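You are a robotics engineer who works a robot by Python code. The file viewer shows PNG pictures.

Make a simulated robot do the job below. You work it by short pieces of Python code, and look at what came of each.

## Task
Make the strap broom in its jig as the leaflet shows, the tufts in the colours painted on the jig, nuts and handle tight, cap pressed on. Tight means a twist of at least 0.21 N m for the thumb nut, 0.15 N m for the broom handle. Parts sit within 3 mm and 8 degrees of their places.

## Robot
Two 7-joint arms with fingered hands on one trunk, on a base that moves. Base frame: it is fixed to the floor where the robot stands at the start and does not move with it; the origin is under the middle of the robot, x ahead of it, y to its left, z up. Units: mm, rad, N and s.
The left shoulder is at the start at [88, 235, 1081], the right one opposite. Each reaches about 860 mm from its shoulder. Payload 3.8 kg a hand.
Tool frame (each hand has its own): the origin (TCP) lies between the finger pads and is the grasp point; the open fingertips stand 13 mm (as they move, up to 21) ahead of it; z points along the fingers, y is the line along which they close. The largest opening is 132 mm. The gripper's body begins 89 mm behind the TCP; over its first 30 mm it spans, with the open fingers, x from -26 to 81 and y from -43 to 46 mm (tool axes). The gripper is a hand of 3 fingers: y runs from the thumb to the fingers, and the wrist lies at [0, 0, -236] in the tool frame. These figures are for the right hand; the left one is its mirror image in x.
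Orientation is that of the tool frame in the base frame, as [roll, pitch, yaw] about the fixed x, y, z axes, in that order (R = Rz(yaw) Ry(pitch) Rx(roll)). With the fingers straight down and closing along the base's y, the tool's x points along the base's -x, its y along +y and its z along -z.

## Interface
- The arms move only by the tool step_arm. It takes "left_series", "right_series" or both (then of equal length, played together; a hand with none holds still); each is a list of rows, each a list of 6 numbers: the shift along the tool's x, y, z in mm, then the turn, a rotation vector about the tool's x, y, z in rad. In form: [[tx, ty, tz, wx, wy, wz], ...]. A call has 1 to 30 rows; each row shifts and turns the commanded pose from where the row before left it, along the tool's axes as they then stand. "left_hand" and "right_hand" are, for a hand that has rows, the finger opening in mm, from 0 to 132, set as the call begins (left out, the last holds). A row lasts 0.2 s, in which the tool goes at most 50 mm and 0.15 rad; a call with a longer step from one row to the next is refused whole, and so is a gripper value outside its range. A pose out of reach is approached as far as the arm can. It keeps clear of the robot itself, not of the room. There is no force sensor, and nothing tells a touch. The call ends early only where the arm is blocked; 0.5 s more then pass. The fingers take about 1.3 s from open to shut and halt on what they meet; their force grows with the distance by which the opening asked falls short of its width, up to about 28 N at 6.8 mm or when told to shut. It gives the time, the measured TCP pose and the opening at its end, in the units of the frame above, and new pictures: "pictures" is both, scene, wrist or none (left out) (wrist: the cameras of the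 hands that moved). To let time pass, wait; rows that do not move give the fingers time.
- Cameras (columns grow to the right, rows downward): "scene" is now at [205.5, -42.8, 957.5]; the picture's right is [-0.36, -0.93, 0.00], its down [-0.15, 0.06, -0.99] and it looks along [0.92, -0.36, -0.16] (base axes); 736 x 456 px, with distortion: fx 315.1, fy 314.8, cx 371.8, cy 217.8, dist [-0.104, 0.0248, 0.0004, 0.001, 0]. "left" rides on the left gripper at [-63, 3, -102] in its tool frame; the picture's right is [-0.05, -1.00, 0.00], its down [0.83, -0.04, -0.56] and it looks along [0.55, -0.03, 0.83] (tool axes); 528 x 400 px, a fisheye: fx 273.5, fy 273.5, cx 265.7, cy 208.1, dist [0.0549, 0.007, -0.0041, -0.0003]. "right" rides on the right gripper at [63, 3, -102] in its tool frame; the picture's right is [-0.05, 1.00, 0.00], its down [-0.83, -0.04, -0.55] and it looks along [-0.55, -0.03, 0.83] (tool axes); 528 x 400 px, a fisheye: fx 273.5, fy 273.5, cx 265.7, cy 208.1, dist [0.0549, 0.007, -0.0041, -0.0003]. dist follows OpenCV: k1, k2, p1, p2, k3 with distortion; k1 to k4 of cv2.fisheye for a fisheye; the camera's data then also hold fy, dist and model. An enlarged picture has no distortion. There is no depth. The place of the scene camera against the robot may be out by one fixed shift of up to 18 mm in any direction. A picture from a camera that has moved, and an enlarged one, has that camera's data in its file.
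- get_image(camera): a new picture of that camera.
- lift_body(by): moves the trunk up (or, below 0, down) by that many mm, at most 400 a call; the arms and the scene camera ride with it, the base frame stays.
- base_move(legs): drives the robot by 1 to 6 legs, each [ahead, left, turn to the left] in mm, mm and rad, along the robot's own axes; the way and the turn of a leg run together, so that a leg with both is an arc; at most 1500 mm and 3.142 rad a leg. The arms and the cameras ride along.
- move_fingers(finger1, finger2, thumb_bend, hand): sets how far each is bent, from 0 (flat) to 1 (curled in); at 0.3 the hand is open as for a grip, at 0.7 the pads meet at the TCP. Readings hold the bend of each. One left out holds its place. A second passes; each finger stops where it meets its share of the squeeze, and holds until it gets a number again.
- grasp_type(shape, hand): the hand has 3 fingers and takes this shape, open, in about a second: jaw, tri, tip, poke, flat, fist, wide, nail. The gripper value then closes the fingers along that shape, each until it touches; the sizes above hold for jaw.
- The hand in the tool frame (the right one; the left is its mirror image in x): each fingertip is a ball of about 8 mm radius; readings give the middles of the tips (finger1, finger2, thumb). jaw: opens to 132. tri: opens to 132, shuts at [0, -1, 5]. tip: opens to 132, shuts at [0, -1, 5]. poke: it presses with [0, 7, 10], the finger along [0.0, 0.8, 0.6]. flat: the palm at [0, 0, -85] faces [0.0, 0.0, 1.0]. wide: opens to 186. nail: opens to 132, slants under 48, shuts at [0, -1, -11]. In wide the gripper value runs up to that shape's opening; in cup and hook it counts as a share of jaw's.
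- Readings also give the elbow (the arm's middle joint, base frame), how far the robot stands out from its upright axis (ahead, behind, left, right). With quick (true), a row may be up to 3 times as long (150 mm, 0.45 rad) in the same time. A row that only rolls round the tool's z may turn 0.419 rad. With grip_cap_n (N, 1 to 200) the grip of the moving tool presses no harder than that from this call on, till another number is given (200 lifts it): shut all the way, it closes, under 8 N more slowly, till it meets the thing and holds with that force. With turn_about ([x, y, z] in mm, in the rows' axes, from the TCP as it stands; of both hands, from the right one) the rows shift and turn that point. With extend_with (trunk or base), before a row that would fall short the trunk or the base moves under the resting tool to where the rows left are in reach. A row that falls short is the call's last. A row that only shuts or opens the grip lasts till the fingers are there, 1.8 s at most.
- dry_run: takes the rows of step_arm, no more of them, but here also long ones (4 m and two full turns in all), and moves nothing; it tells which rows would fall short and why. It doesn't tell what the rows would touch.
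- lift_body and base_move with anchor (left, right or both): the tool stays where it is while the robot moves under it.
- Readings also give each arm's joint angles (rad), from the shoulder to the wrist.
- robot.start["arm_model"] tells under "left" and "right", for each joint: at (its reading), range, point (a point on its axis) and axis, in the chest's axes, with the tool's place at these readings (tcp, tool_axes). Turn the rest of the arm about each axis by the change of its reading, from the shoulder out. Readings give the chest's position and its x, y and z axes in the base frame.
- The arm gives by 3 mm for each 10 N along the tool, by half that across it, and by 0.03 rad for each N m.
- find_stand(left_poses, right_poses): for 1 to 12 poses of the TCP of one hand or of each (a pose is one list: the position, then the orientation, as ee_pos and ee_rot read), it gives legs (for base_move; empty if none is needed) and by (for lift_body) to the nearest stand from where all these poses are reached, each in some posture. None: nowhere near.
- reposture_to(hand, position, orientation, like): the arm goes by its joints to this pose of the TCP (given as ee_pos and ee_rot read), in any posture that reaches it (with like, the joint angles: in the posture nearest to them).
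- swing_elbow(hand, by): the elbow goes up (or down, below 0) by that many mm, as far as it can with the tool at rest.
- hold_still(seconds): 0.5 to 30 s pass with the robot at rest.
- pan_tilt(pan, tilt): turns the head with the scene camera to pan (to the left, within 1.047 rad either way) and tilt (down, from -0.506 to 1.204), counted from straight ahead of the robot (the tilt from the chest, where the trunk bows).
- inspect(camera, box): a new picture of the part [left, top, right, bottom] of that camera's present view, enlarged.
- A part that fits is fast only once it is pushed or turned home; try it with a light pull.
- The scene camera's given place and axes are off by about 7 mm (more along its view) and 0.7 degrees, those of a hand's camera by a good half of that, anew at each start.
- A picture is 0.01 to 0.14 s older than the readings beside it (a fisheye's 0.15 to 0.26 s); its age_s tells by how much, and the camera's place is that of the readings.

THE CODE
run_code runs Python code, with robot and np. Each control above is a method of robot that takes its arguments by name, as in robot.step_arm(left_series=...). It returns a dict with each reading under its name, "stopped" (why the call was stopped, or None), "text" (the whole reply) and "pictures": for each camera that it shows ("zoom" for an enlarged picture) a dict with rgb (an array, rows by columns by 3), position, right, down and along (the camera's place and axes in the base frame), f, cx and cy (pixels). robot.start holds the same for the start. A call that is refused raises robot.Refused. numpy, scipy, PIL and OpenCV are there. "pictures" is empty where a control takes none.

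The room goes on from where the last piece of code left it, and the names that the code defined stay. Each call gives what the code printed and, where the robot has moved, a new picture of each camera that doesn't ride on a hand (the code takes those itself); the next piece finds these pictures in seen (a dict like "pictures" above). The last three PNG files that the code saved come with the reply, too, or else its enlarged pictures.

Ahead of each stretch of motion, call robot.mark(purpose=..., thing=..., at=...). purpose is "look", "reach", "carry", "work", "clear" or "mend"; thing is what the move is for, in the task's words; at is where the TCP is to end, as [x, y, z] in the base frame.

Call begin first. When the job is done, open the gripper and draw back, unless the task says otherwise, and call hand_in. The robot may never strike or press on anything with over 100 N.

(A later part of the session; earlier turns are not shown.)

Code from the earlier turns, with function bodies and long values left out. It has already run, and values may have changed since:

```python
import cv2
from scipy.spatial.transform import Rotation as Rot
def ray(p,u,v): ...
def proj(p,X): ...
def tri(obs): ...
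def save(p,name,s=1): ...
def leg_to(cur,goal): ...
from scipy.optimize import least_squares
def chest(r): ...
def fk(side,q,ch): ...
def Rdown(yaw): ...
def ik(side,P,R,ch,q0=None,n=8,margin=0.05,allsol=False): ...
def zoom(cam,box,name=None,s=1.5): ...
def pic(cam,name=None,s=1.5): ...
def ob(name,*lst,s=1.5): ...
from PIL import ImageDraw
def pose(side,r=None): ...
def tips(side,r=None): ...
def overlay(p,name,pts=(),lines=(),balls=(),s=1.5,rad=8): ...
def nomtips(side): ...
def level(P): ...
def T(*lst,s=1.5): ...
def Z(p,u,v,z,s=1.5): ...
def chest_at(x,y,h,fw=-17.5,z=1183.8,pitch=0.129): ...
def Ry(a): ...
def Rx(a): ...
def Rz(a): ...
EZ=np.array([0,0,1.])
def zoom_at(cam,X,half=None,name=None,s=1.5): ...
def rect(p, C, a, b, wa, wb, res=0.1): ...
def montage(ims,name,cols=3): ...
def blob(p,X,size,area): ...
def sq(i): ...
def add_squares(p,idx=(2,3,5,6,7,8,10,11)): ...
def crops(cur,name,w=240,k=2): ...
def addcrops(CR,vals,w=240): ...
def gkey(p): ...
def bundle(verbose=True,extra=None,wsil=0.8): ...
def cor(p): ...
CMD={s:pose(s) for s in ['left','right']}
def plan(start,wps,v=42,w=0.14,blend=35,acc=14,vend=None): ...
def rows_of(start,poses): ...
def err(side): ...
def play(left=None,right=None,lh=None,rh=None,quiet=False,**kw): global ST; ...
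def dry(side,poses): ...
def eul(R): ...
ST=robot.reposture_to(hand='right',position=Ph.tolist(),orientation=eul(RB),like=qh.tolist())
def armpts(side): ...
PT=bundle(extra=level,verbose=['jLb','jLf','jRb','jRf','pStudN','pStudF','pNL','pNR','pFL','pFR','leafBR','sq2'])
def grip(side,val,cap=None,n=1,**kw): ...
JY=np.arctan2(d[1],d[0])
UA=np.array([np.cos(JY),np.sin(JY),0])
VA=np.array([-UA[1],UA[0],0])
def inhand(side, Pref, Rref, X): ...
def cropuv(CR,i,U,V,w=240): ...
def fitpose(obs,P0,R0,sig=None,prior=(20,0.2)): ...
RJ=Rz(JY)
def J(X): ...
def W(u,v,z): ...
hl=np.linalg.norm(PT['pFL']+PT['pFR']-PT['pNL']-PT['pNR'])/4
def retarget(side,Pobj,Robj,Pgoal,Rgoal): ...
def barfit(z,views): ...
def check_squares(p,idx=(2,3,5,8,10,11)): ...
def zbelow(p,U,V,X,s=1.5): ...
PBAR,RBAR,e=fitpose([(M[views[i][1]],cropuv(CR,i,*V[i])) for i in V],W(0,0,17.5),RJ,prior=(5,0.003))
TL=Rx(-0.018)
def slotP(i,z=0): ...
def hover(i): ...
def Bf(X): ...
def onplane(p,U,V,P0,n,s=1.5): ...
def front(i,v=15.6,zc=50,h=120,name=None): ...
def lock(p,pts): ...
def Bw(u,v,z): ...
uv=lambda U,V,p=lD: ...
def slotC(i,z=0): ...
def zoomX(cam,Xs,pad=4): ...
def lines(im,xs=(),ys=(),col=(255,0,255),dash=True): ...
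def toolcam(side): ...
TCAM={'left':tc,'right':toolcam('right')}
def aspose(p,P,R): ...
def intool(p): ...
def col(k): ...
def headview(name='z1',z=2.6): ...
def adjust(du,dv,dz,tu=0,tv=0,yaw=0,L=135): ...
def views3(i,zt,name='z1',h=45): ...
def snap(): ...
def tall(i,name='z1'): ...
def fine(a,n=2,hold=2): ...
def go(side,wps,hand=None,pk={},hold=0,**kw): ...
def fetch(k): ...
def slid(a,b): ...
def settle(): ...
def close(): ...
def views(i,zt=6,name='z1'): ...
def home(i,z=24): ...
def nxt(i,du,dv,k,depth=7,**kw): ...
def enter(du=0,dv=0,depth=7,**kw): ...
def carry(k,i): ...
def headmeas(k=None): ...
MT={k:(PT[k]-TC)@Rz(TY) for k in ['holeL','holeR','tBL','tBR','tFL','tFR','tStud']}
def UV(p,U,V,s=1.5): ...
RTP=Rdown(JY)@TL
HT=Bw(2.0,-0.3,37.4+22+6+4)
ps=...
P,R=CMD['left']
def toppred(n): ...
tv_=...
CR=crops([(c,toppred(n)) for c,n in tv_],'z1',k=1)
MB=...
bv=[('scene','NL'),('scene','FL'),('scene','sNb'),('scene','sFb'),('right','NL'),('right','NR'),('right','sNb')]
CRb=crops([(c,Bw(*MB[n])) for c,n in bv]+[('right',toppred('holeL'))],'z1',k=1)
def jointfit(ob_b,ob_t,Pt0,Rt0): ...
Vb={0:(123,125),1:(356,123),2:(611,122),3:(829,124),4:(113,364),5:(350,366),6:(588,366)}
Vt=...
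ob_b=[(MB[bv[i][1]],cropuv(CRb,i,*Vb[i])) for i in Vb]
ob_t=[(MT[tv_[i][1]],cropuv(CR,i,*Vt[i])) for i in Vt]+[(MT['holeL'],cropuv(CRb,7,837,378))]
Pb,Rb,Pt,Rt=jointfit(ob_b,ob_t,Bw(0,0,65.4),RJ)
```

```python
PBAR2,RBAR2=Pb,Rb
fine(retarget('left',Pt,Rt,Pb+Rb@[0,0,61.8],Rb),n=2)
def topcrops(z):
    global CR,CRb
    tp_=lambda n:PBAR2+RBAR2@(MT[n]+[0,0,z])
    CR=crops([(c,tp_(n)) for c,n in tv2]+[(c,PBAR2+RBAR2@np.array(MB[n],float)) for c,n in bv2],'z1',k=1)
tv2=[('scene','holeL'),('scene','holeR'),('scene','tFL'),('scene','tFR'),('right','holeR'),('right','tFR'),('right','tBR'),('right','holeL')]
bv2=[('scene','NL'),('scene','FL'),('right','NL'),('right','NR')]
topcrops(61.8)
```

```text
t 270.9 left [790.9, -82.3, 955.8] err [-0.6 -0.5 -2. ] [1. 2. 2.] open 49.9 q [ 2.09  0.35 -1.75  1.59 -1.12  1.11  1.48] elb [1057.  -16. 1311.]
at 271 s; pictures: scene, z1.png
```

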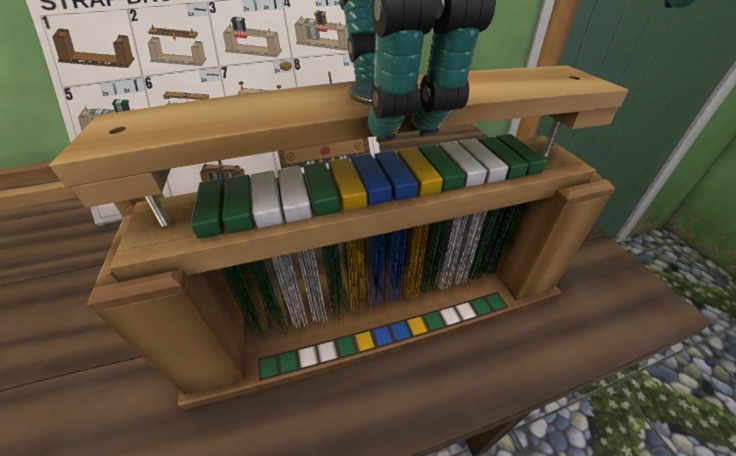

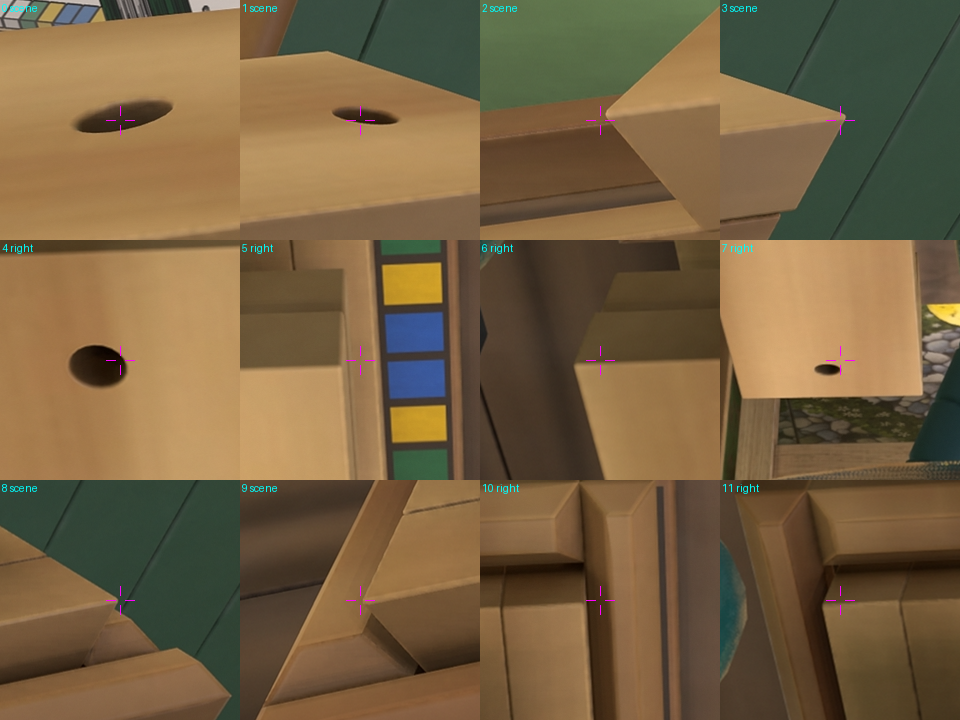

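```python
def topfit(V,z):
    ob_t=[(MT[tv2[i][1]],cropuv(CR,i,*V[i])) for i in range(8) if i in V]
    ob_b=[(MB[bv2[i-8][1]],cropuv(CR,i,*V[i])) for i in range(8,12) if i in V]
    return jointfit(ob_b,ob_t,Bw(0,0,z),RJ)
V={0:(122,116),1:(366,116),2:(605,113),3:(846,117),4:(98,366),5:(343,366),6:(575,363),7:(828,370),8:(118,600),9:(364,601),10:(585,603),11:(823,605)}
Pb,Rb,Pt,Rt=topfit(V,62)
```

```text
bar [ 0.29  0.69 -1.86] res [0.1 0.2 0.2 0.3 0.3 0.1 0.  0.1 0.2 0.3 0.3 0.1] cams [[-0.0, -0.1, 0.1, -0.1, -0.1, -0.1], [0.4, 1.6, -1.8, 0.2, 1.4, 3.9], [0.0, 0.0, 0.0, 0.0, 0.0, 0.0]]
top in bar [-0.67  0.1  62.37] [ 1.6  -0.56 -0.01] feet holes [array([139.54,   0.13,  40.45]), array([-140.86,    0.13,   40.29])]
at 271 s; pictures: none, as the robot has not moved
```

```python
P,R=CMD['left'];P=P+UA*0.4
play(left=[(P+[0,0,-z],R) for z in [1,3,5,7.5,10,10]])
topcrops(52.4)
```

```text
t 272.3 left [791.1, -81.9, 946.2] err [-0.8 -0.1 -1.6] [3. 3. 3.] open 49.9 q [ 2.08  0.34 -1.76  1.59 -1.14  1.1   1.49] elb [1056.  -19. 1309.]
at 272 s; pictures: scene, z1.png
```

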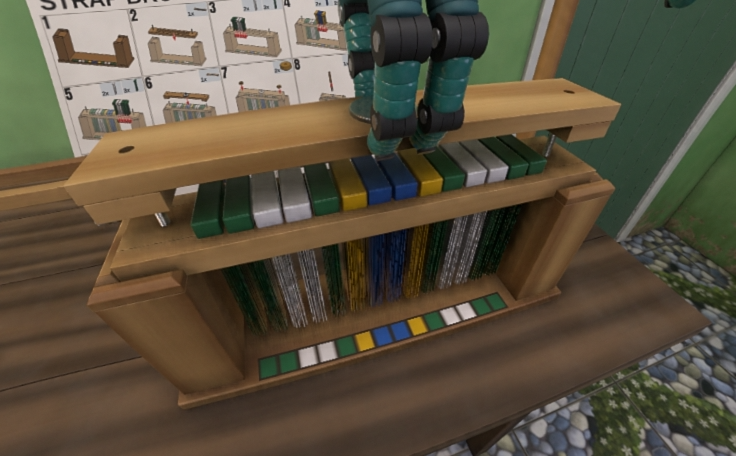

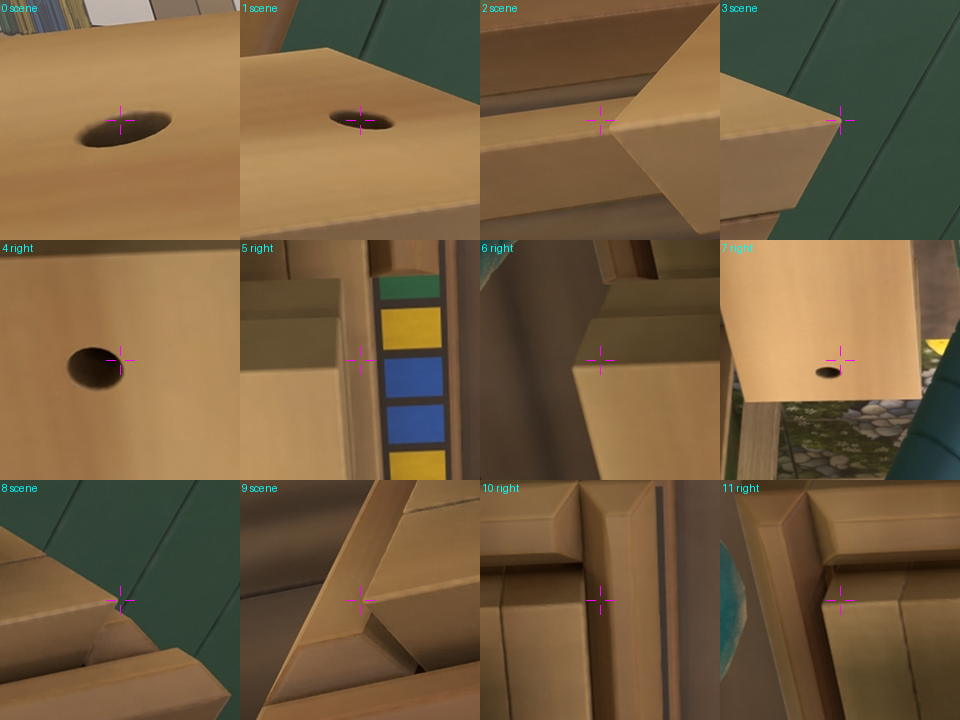

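```python
P,R=CMD['left']
go('left',[(P+[0,0,-30.5],R)],pk=dict(v=8,acc=4,vend=2),hold=1)
topcrops(22)
```

```text
t 273.7 left [791.0, -81.7, 918.8] err [-0.9  0.1  1.5] [-0.  2.  3.] open 50.2 q [ 2.04  0.31 -1.79  1.58 -1.18  1.05  1.5 ] elb [1052.  -21. 1291.]
at 274 s; pictures: scene, z1.png
```

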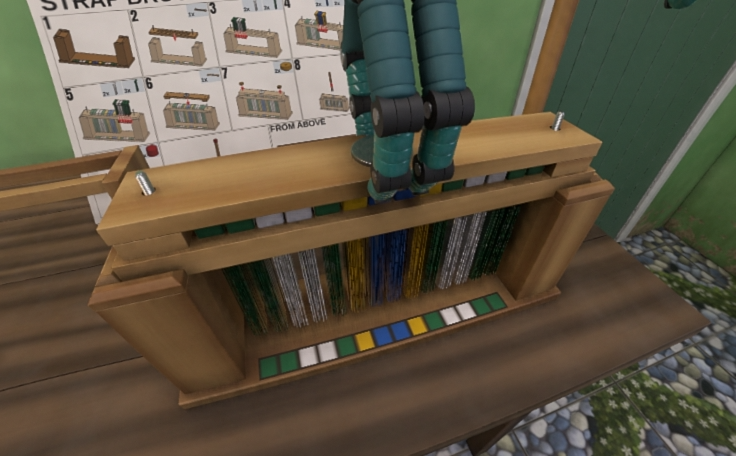

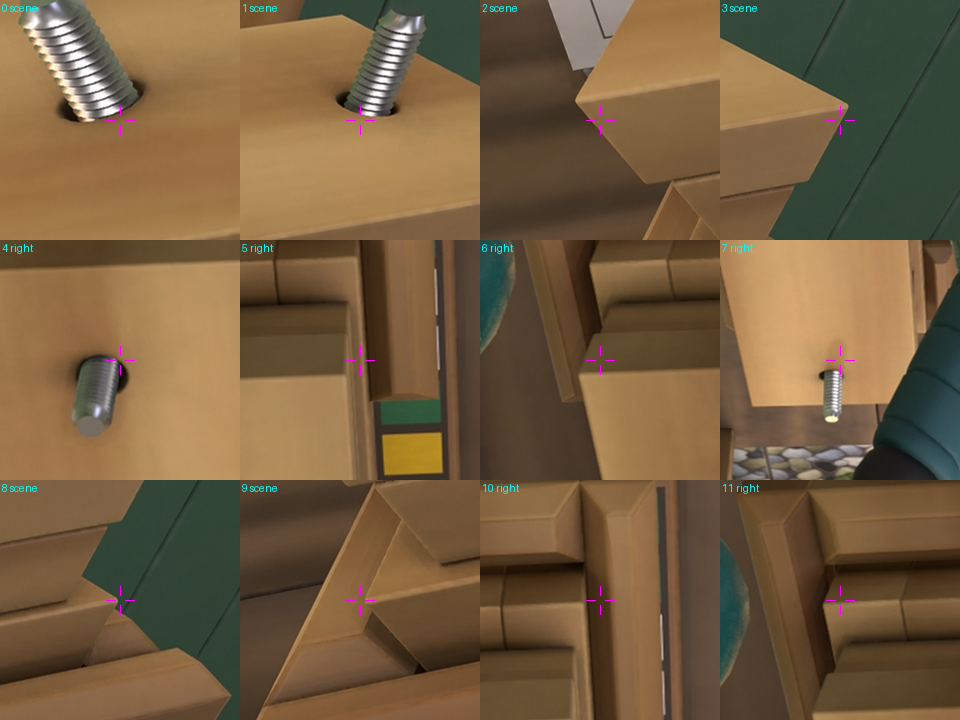

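```python
V={0:(100,103),1:(367,106),2:(575,100),3:(849,105),4:(102,375),5:(346,373),6:(579,373),7:(832,376),8:(118,600),9:(364,601),10:(585,603),11:(823,605)}
Pb,Rb,Pt,Rt=topfit(V,24)
z1=zoom('scene',[90,200,212,276],'z1');z2=zoom('scene',[500,125,622,201],'z2');z3=zoom('right',[190,165,278,253],'z3')
```

```text
bar [ 0.31  0.68 -1.8 ] res [0.1 0.2 0.2 0.3 0.3 0.1 0.1 0.  0.2 0.3 0.2 0.1] cams [[-0.0, -0.1, 0.1, -0.2, -0.1, -0.0], [0.1, 1.3, -1.5, 2.0, 0.5, 3.2], [0.0, 0.0, 0.0, 0.0, 0.0, 0.0]]
top in bar [ 0.12  0.57 24.83] [ 3.56 -3.37  2.13] feet holes [array([140.39,   0.94,   3.3 ]), array([-140.01,    0.35,    2.36])]
at 274 s; pictures: z1.png, z2.png, z3.png
```

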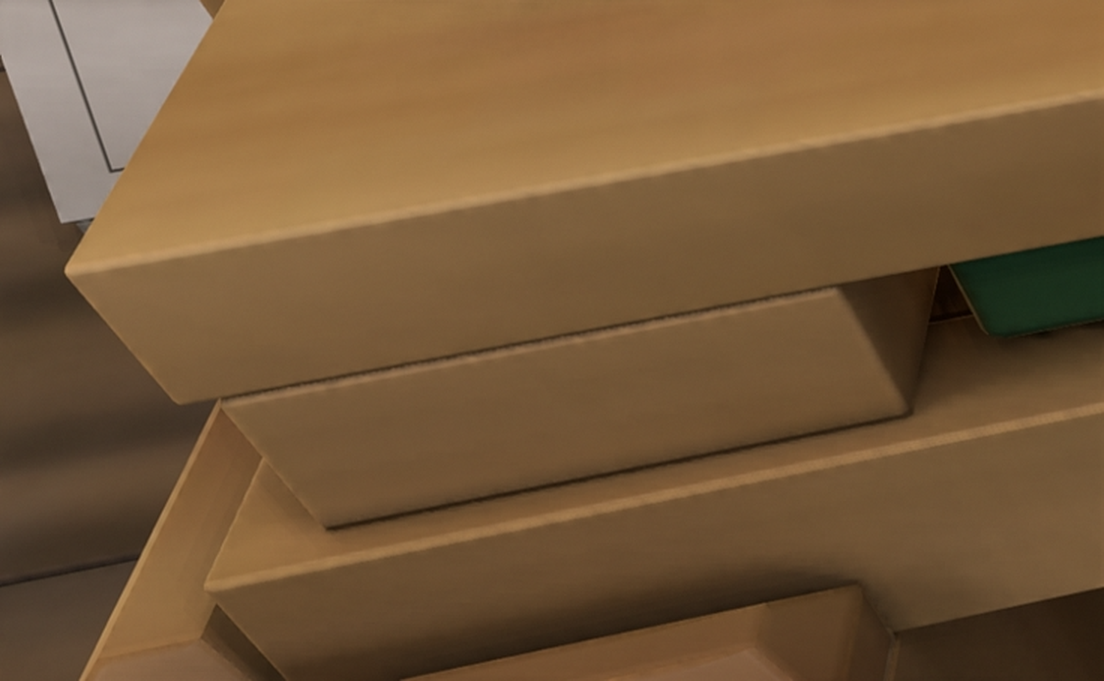

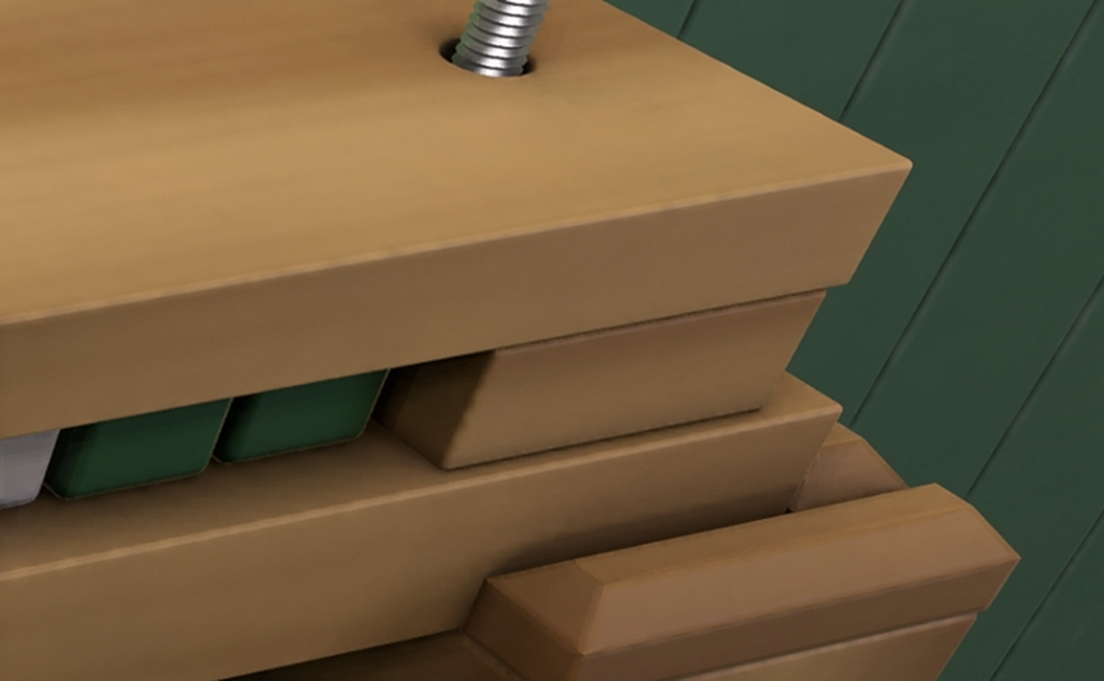

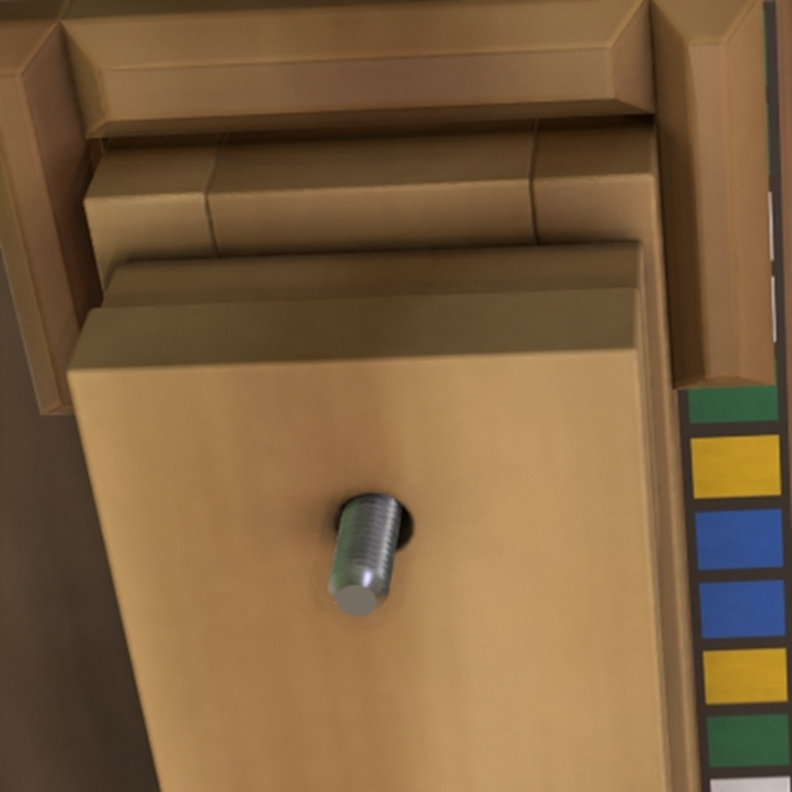

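```python
TCAM['left']=(np.array([-63.,3,-102]),TCAM['left'][1]);TCAM['right']=(np.array([63.,3,-102]),TCAM['right'][1])
P,R=CMD['left'];NL=PT['nutL'].copy();print(NL)
RN=Rdown(1.2)
robot.mark(purpose='clear',thing='top bar',at=[float(x) for x in P+[0,0,60]])
play(left=[(P+[0,0,2],R)]*2,lh=70,quiet=True)
GN=np.array([NL[0],NL[1],757.5])
ps=plan(CMD['left'],[(P+[0,0,62],R),(np.array([1080,-55,965]),Rdown(0.8)),(GN+[0,0,150],RN),(GN+[0,0,25],RN)],v=45,acc=13,vend=4,blend=[25,50,50])
dry('left',ps)
robot.mark(purpose='reach',thing='left thumb nut',at=[float(x) for x in GN])
play(left=ps[:4],quiet=True)
play(left=ps[4:]+[ps[-1]]*2,lh=46)
def nutview(side,z,name='z1',size=60):
    p=zoom(side,[205,120,335,250]);q=intool(p);s=1 if side=='left' else -1
    im,_=rect(q,np.array([0,0,z]),np.array([0,-s*1.,0]),np.array([s*1.,0,0]),size,size,0.1)
    im=lines(im,xs=[size*5],ys=[size*5]);d=ImageDraw.Draw(im);c=size*5
    d.ellipse([c-150,c-150,c+150,c+150],outline=(0,255,255))
    if name: im.save(name+'.png')
    return im,q
im,q=nutview('left',25+757.5-1.8-755)
p=pic('left','z2')
```

```text
[1189.36  -72.09  754.86]
every row is in reach
left fingertips at the last pose, as now bent (base frame): [[1153.0, -46.0, 775.0], [1145.0, -69.0, 775.0], [1227.0, -88.0, 776.0]]
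t 279.1 left [1189.0, -74.1, 781.5] err [-0.4 -2.  -1. ] [ 5.  4. -1.] open 45.2 q [ 1.66  1.15 -2.15  1.86 -1.6   0.74  2.08] elb [1327.   75. 1237.]
at 279 s; pictures: scene, z1.png, z2.png
```

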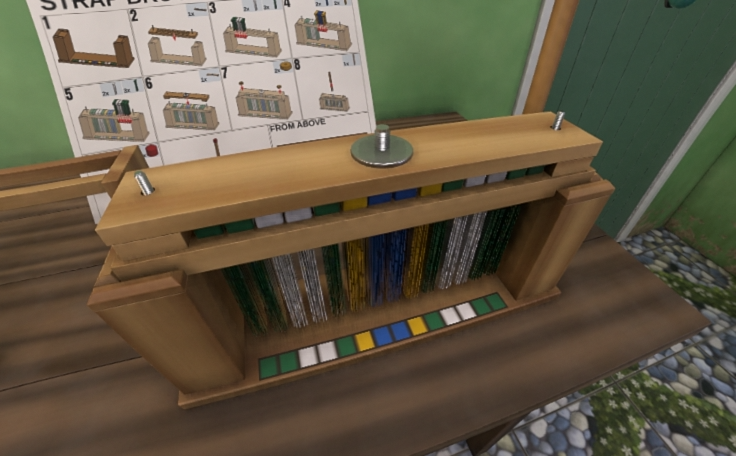

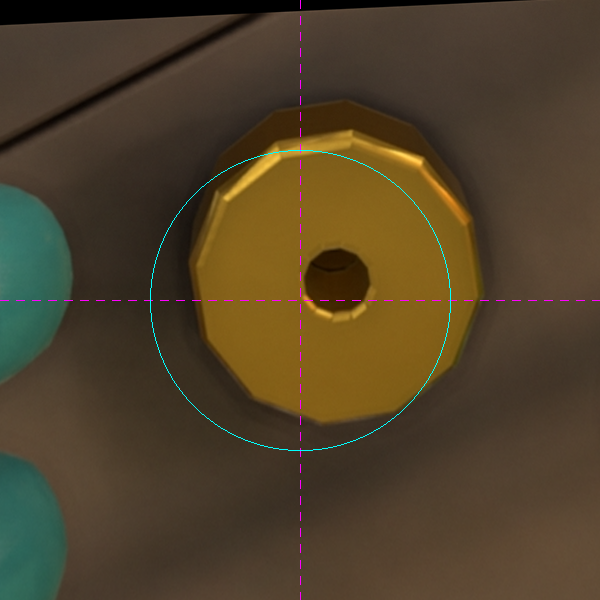

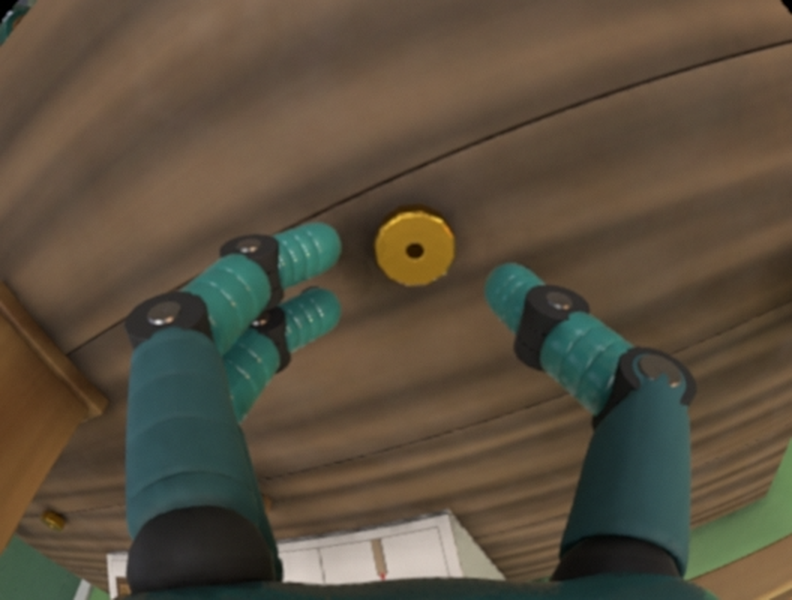

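```python
TCAM['left']=(np.array([-64.2,5.2,-102]),TCAM['left'][1])
P,R=CMD['left'];G=P+R@np.array([-1.8,-1.2,26.0])
go('left',[(G+[0,0,12],R),(G,R)],pk=dict(v=10,acc=5,vend=3,blend=4),hold=2)
im,q=nutview('left',0.8)
```

```text
t 280.6 left [1190.5, -71.6, 753.7] err [-0.6 -0.7 -2.8] [ 5.  4. -3.] open 45.2 q [ 1.6   1.12 -2.15  1.82 -1.64  0.7   2.1 ] elb [1325.   68. 1219.]
at 281 s; pictures: scene, z1.png
```

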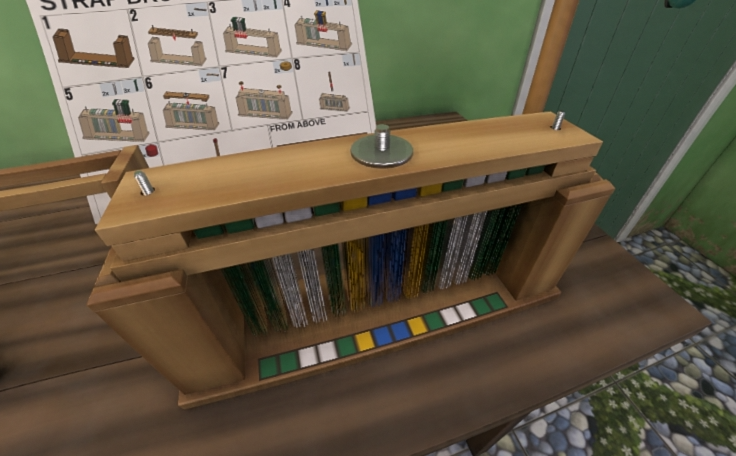

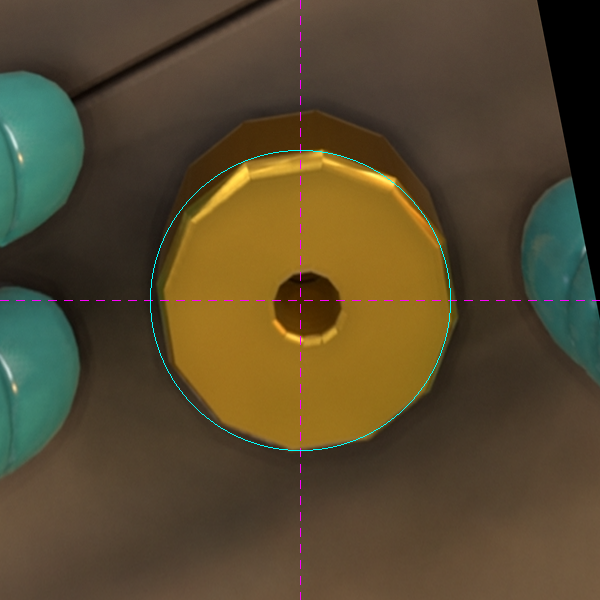

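```python
grip('left',0,cap=12,n=2);print(ST['left_fingertips'])
im0,q=nutview('left',0.8,None)
def B2(u,v,z): return PBAR2+RBAR2@np.array([u,v,z],float)
PBAR2,RBAR2=Pb,Rb
SL=B2(140,0,37.4);SR=B2(-140,0,37.4)
HN=SL+[0.8,0.5,5+14.7+0.8+1.8]
robot.mark(purpose='carry',thing='left thumb nut',at=[float(x) for x in SL+[0,0,3]])
P,R=CMD['left']
ps=plan(CMD['left'],[(P+[0,0,16],R),(np.array([P[0]-25,P[1]+10,985]),R),(HN+[0,0,22],RN),(HN,RN)],v=42,acc=9,vend=3,blend=[0,60,10])
dry('left',ps)
play(left=ps+[ps[-1]]*2);print(ST['left_fingertips'])
im1,q=nutview('left',0.8,None);montage([im0,im1],'z1')
def tile(cam,X,size=44,res=0.08):
    """view of a cube about X, square to the line of sight, with up as up"""
    p=pic(cam);c=cor(p)['position'];n=(X-c)/np.linalg.norm(X-c);a=np.cross(n,EZ);a/=np.linalg.norm(a);b=np.cross(n,a)
    p=zoomX(cam,[X+a*i*size/2+b*j*size/2 for i in(-1,1) for j in(-1,1)],pad=2)
    im,G=rect(p,X,a,b,size,size,res);return (255*(im/255.)**0.8).astype(np.uint8),(p,G)
def tuv(t,U,V):
    p,G=t;X=G[int(V),int(U)];u,v=proj(cor(p),X)[0];return p,u,v
ts=[tile(c,SL+[0,0,6]) for c in['scene','right','left']]
montage([lines(t[0],xs=[275],ys=[275]) for t in ts[:2]],'z2')
```

```text
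t 282.3 left [1190.7, -71.7, 753.8] err [-0.4 -0.8 -2.7] [ 5.  4. -3.] open 21.6 q [ 1.6   1.12 -2.15  1.82 -1.64  0.7   2.1 ] elb [1325.   68. 1219.]
[[-12.3, 18.4, 5.2], [11.7, 18.8, 5.1], [0.3, -18.7, 4.0]]
every row is in reach
left fingertips at the last pose, as now bent (base frame): [[916.0, -49.0, 945.0], [906.0, -71.0, 945.0], [946.0, -74.0, 946.0]]
t 286.2 left [928.1, -67.7, 950.9] err [-1.3 -1.9 -1.3] [ 5.  4. -3.] open 21.6 q [ 2.08  0.72 -1.88  1.98 -1.26  1.    2.57] elb [1175.   10. 1338.]
[[-12.3, 18.4, 5.2], [11.7, 18.8, 5.1], [0.3, -18.7, 4.0]]
at 286 s; pictures: scene, z1.png, z2.png
```

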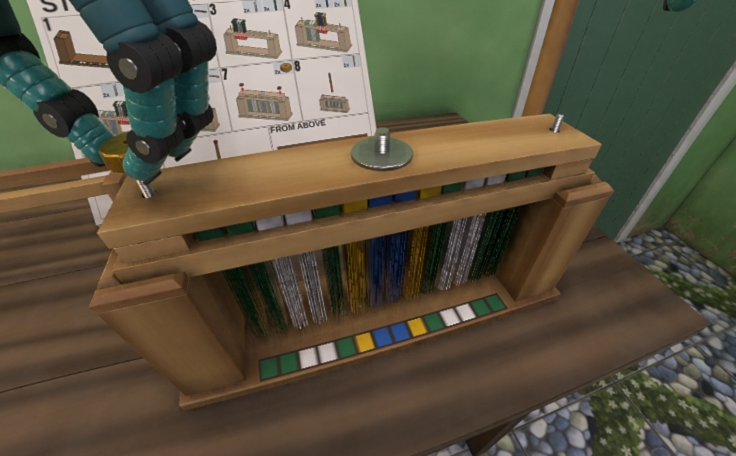

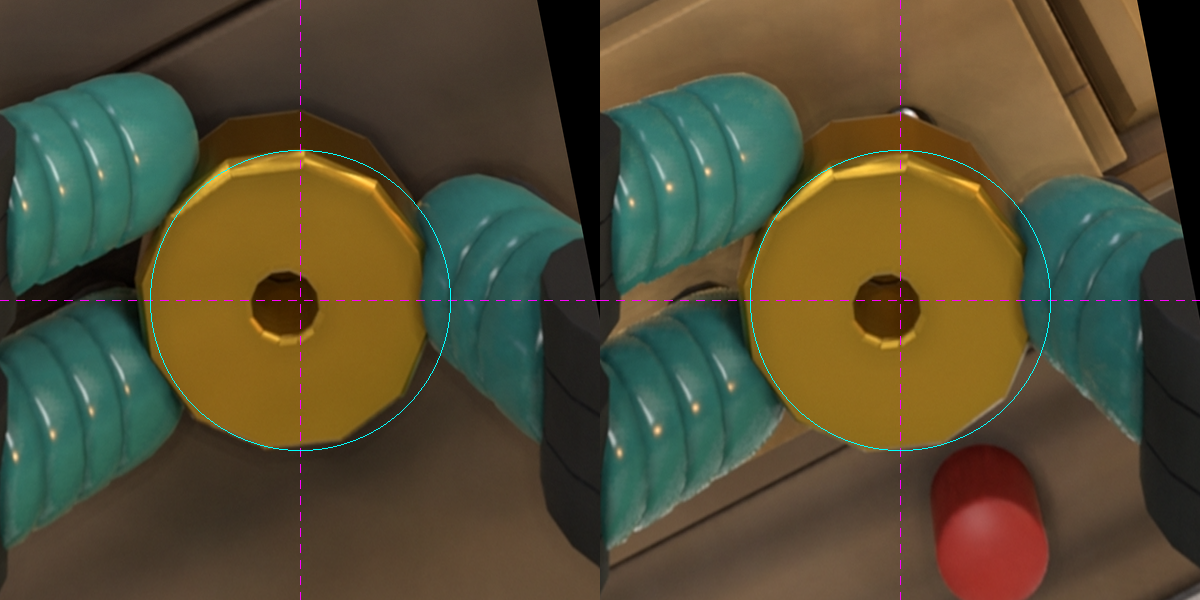

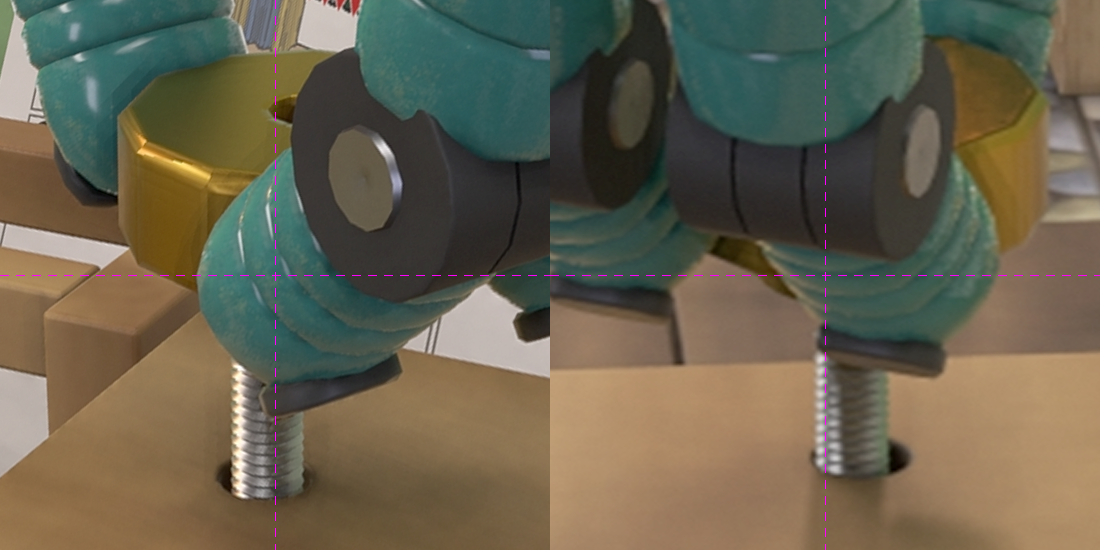

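```python
P,R=CMD['left'];fine((P+UA*2.9+VA*0.3+[0,0,-4.5],R),n=2)
ts=[tile(c,SL+[0,0,4]) for c in['scene','right']]
montage([lines(t[0],xs=[275],ys=[275]) for t in ts[:2]],'z2')
```

```text
t 287.1 left [931.7, -65.1, 945.4] err [-0.6  0.1 -2.3] [ 5.  4. -1.] open 21.6 q [ 2.07  0.73 -1.89  1.99 -1.28  1.    2.58] elb [1176.   10. 1335.]
at 287 s; pictures: scene, z2.png
```

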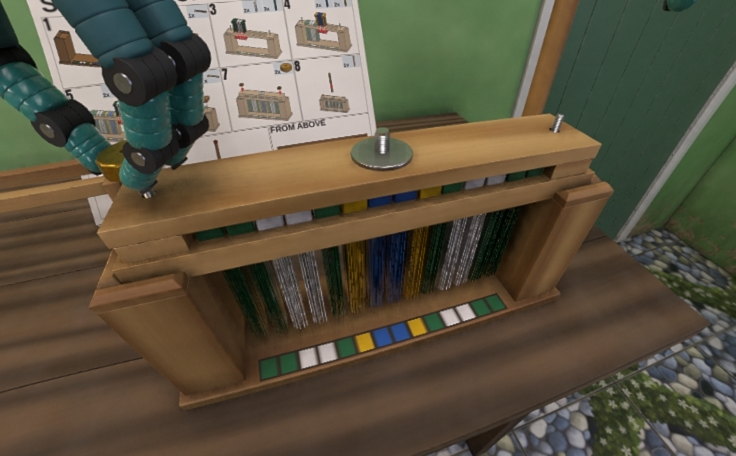

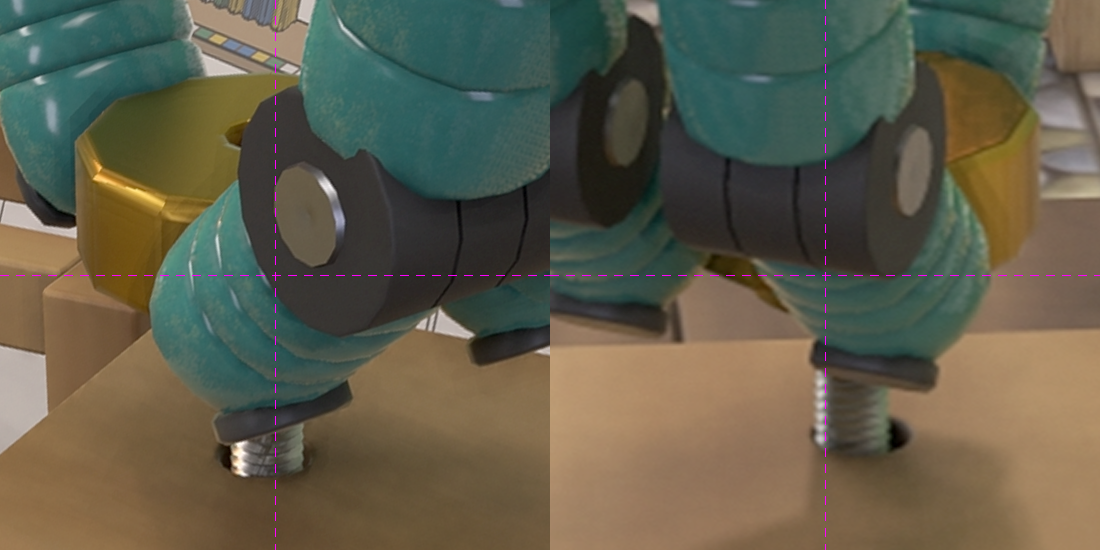

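```python
P,R=CMD['left']
play(left=[(P+[0,0,-z],R) for z in [1.5,3,4.5,5.5,5.5,5.5]])
ts=[tile(c,SL+[0,0,4]) for c in['scene','right']]
im1,q=nutview('left',0.8,None)
montage([lines(t[0],xs=[275],ys=[275]) for t in ts[:2]]+[im1.resize((550,550))],'z2')
```

```text
t 288.4 left [931.8, -64.2, 940.0] err [-0.5  1.  -2.2] [ 5.  4. -1.] open 21.4 q [ 2.06  0.72 -1.9   1.98 -1.29  0.99  2.58] elb [1177.    9. 1334.]
at 288 s; pictures: scene, z2.png
```

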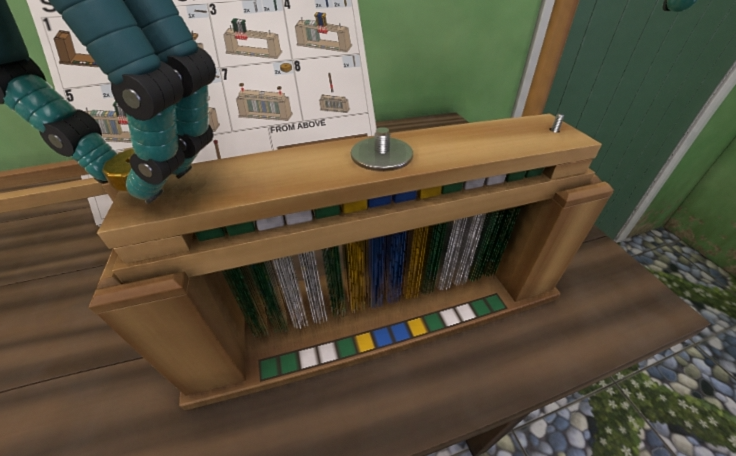

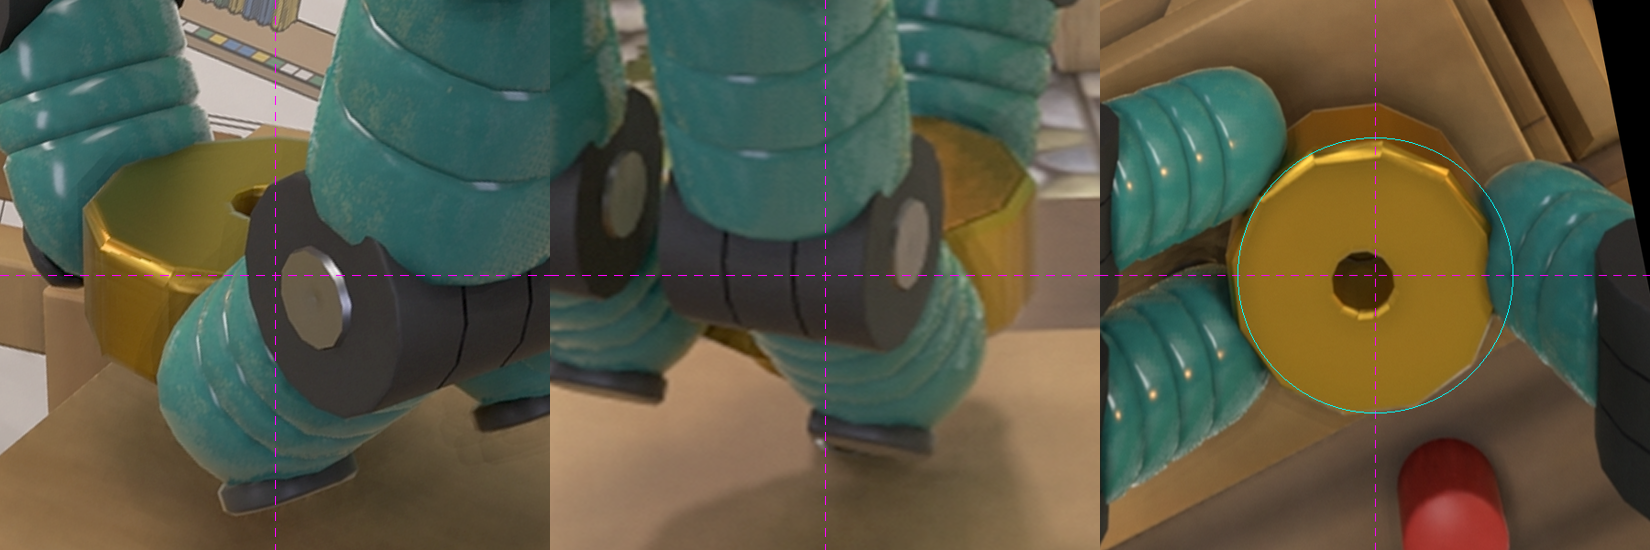

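```python
t_prev=tile('scene',SL+[0,0,4])[0]
P,R=CMD['left']
play(left=[(P+[0,0,-z],R) for z in [1.5,3,4.5,4.5,4.5]])
t_now=tile('scene',SL+[0,0,4])[0]
def shift(a,b,box):
    x0,y0,x1,y1=box;r=cv2.matchTemplate(b,a[y0:y1,x0:x1],cv2.TM_CCOEFF_NORMED);_,m,_,l=cv2.minMaxLoc(r);return l[0]-x0,l[1]-y0,round(m,2)
print('nut',shift(t_prev,t_now,(95,200,200,290)),'finger',shift(t_prev,t_now,(270,240,360,360)))
montage([t_prev,t_now],'z2')
```

```text
t 289.5 left [931.1, -65.9, 936.3] err [-1.2 -0.7 -1.4] [ 5.  4. -1.] open 21.4 q [ 2.06  0.71 -1.9   1.98 -1.3   0.98  2.59] elb [1177.    5. 1330.]
nut (0, 47, 0.99) finger (-1, 56, 0.98)
at 290 s; pictures: scene, z2.png
```

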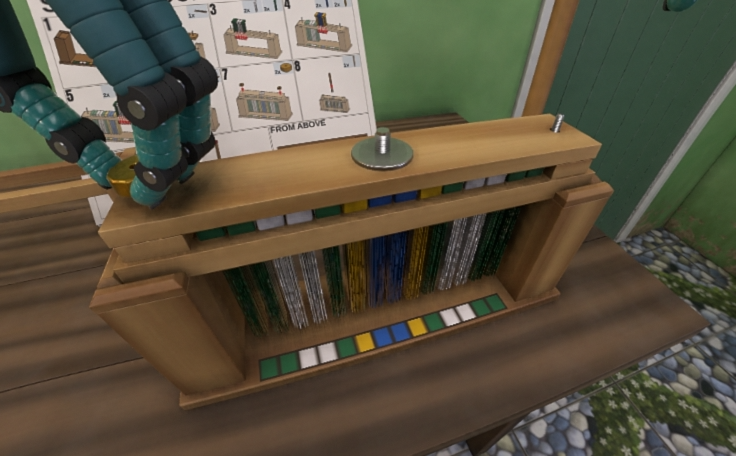

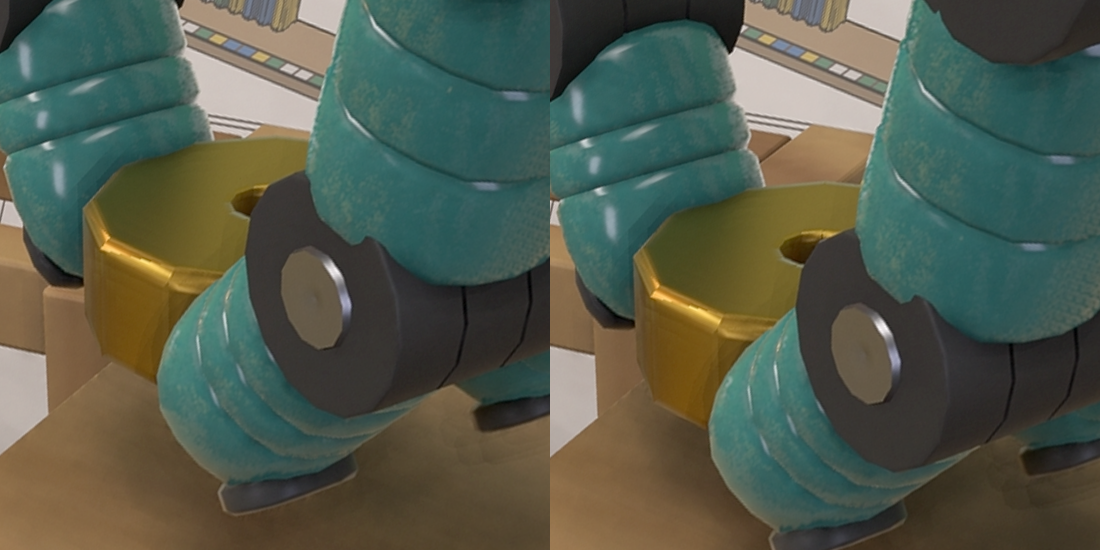

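```python
t_prev=tile('scene',SL+[0,0,0])[0]
P,R=CMD['left']
play(left=[(P+[0,0,-z],R) for z in [1.5,3,3,3]])
t_now=tile('scene',SL+[0,0,0])[0]
print('nut',shift(t_prev,t_now,(95,200,200,290)),'finger',shift(t_prev,t_now,(270,240,360,360)))
montage([t_prev,t_now,tile('right',SL)[0]],'z2')
```

```text
t 290.4 left [932.0, -66.5, 935.4] err [-0.3 -1.3  0.7] [ 2.  6. -3.] open 21.9 q [ 2.05  0.71 -1.9   1.98 -1.3   0.98  2.59] elb [1176.    3. 1327.]
nut (0, 0, 0.99) finger (1, 14, 0.99)
at 290 s; pictures: scene, z2.png
```

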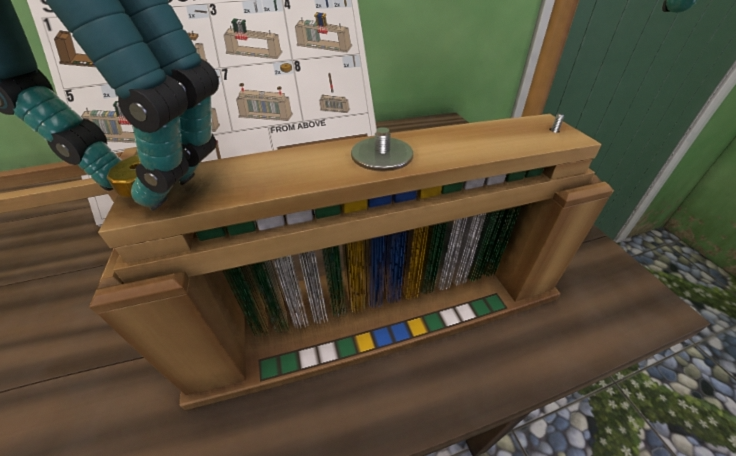

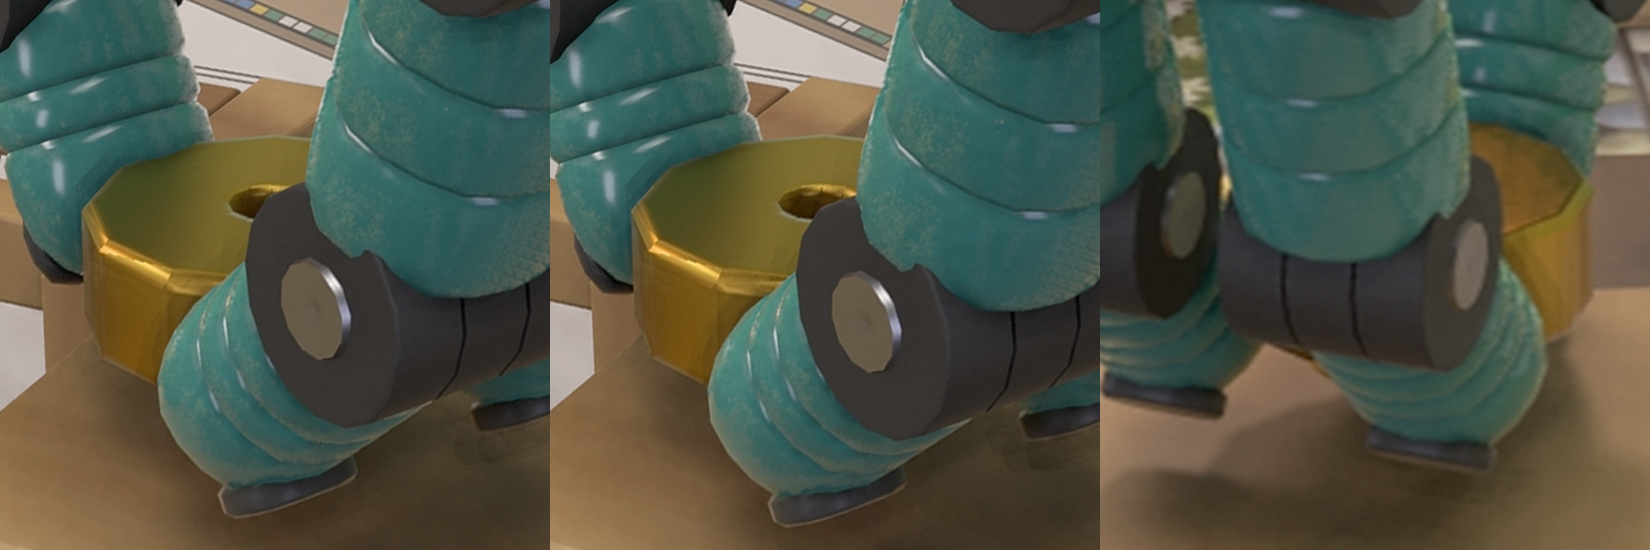

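```python
def turn(side,ang,dz=0,c=(0,0,0),w=0.14,hold=1,first=None,**kw):
    """turn clockwise seen from above by ang about the tool point c"""
    P,R=CMD[side];C=P+R@np.array(c,float);n=1
    while True:
        st=np.minimum(np.minimum(0.06*np.arange(1,n+1),0.06*np.arange(n,0,-1)),w)
        if st.sum()>=abs(ang): break
        n+=1
    fs=np.cumsum(st)/st.sum();ps=[]
    for f in fs:
        D=Rz(-ang*f);ps.append((C+D@(P-C)+[0,0,dz*f]+(0 if first is None else np.array(first)),D@R))
    return play(**{side:ps+[ps[-1]]*hold},**kw)
def nutangle(side,z=0.5,c=(0.8,1.4)):
    """turn of the 12-sided nut in the hand, modulo 30 degrees"""
    im,q=nutview(side,z,None);return im
robot.mark(purpose='work',thing='left thumb nut',at=[float(x) for x in CMD['left'][0]])
im0,_=nutview('left',0.0,None)
turn('left',1.55,dz=0,c=(0.8,1.4,0),first=(0,0,1.2))
im1,_=nutview('left',0.0,None)
t_now=tile('scene',SL+[0,0,0])[0]
montage([lines(t_now,xs=[275],ys=[275]),im0.resize((550,550)),im1.resize((550,550))],'z2');print(ST['left_fingertips'])
```

```text
t 293.4 left [930.5, -67.6, 934.8] err [-0.5 -0.6 -1.1] [ 2.  1. -1.] open 21.5 q [ 1.95  0.74 -1.77  1.97 -1.38  1.1   1.07] elb [1193.   -0. 1300.]
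[[-12.3, 18.4, 5.2], [11.7, 18.8, 5.1], [0.3, -18.7, 4.0]]
at 293 s; pictures: scene, z2.png
```

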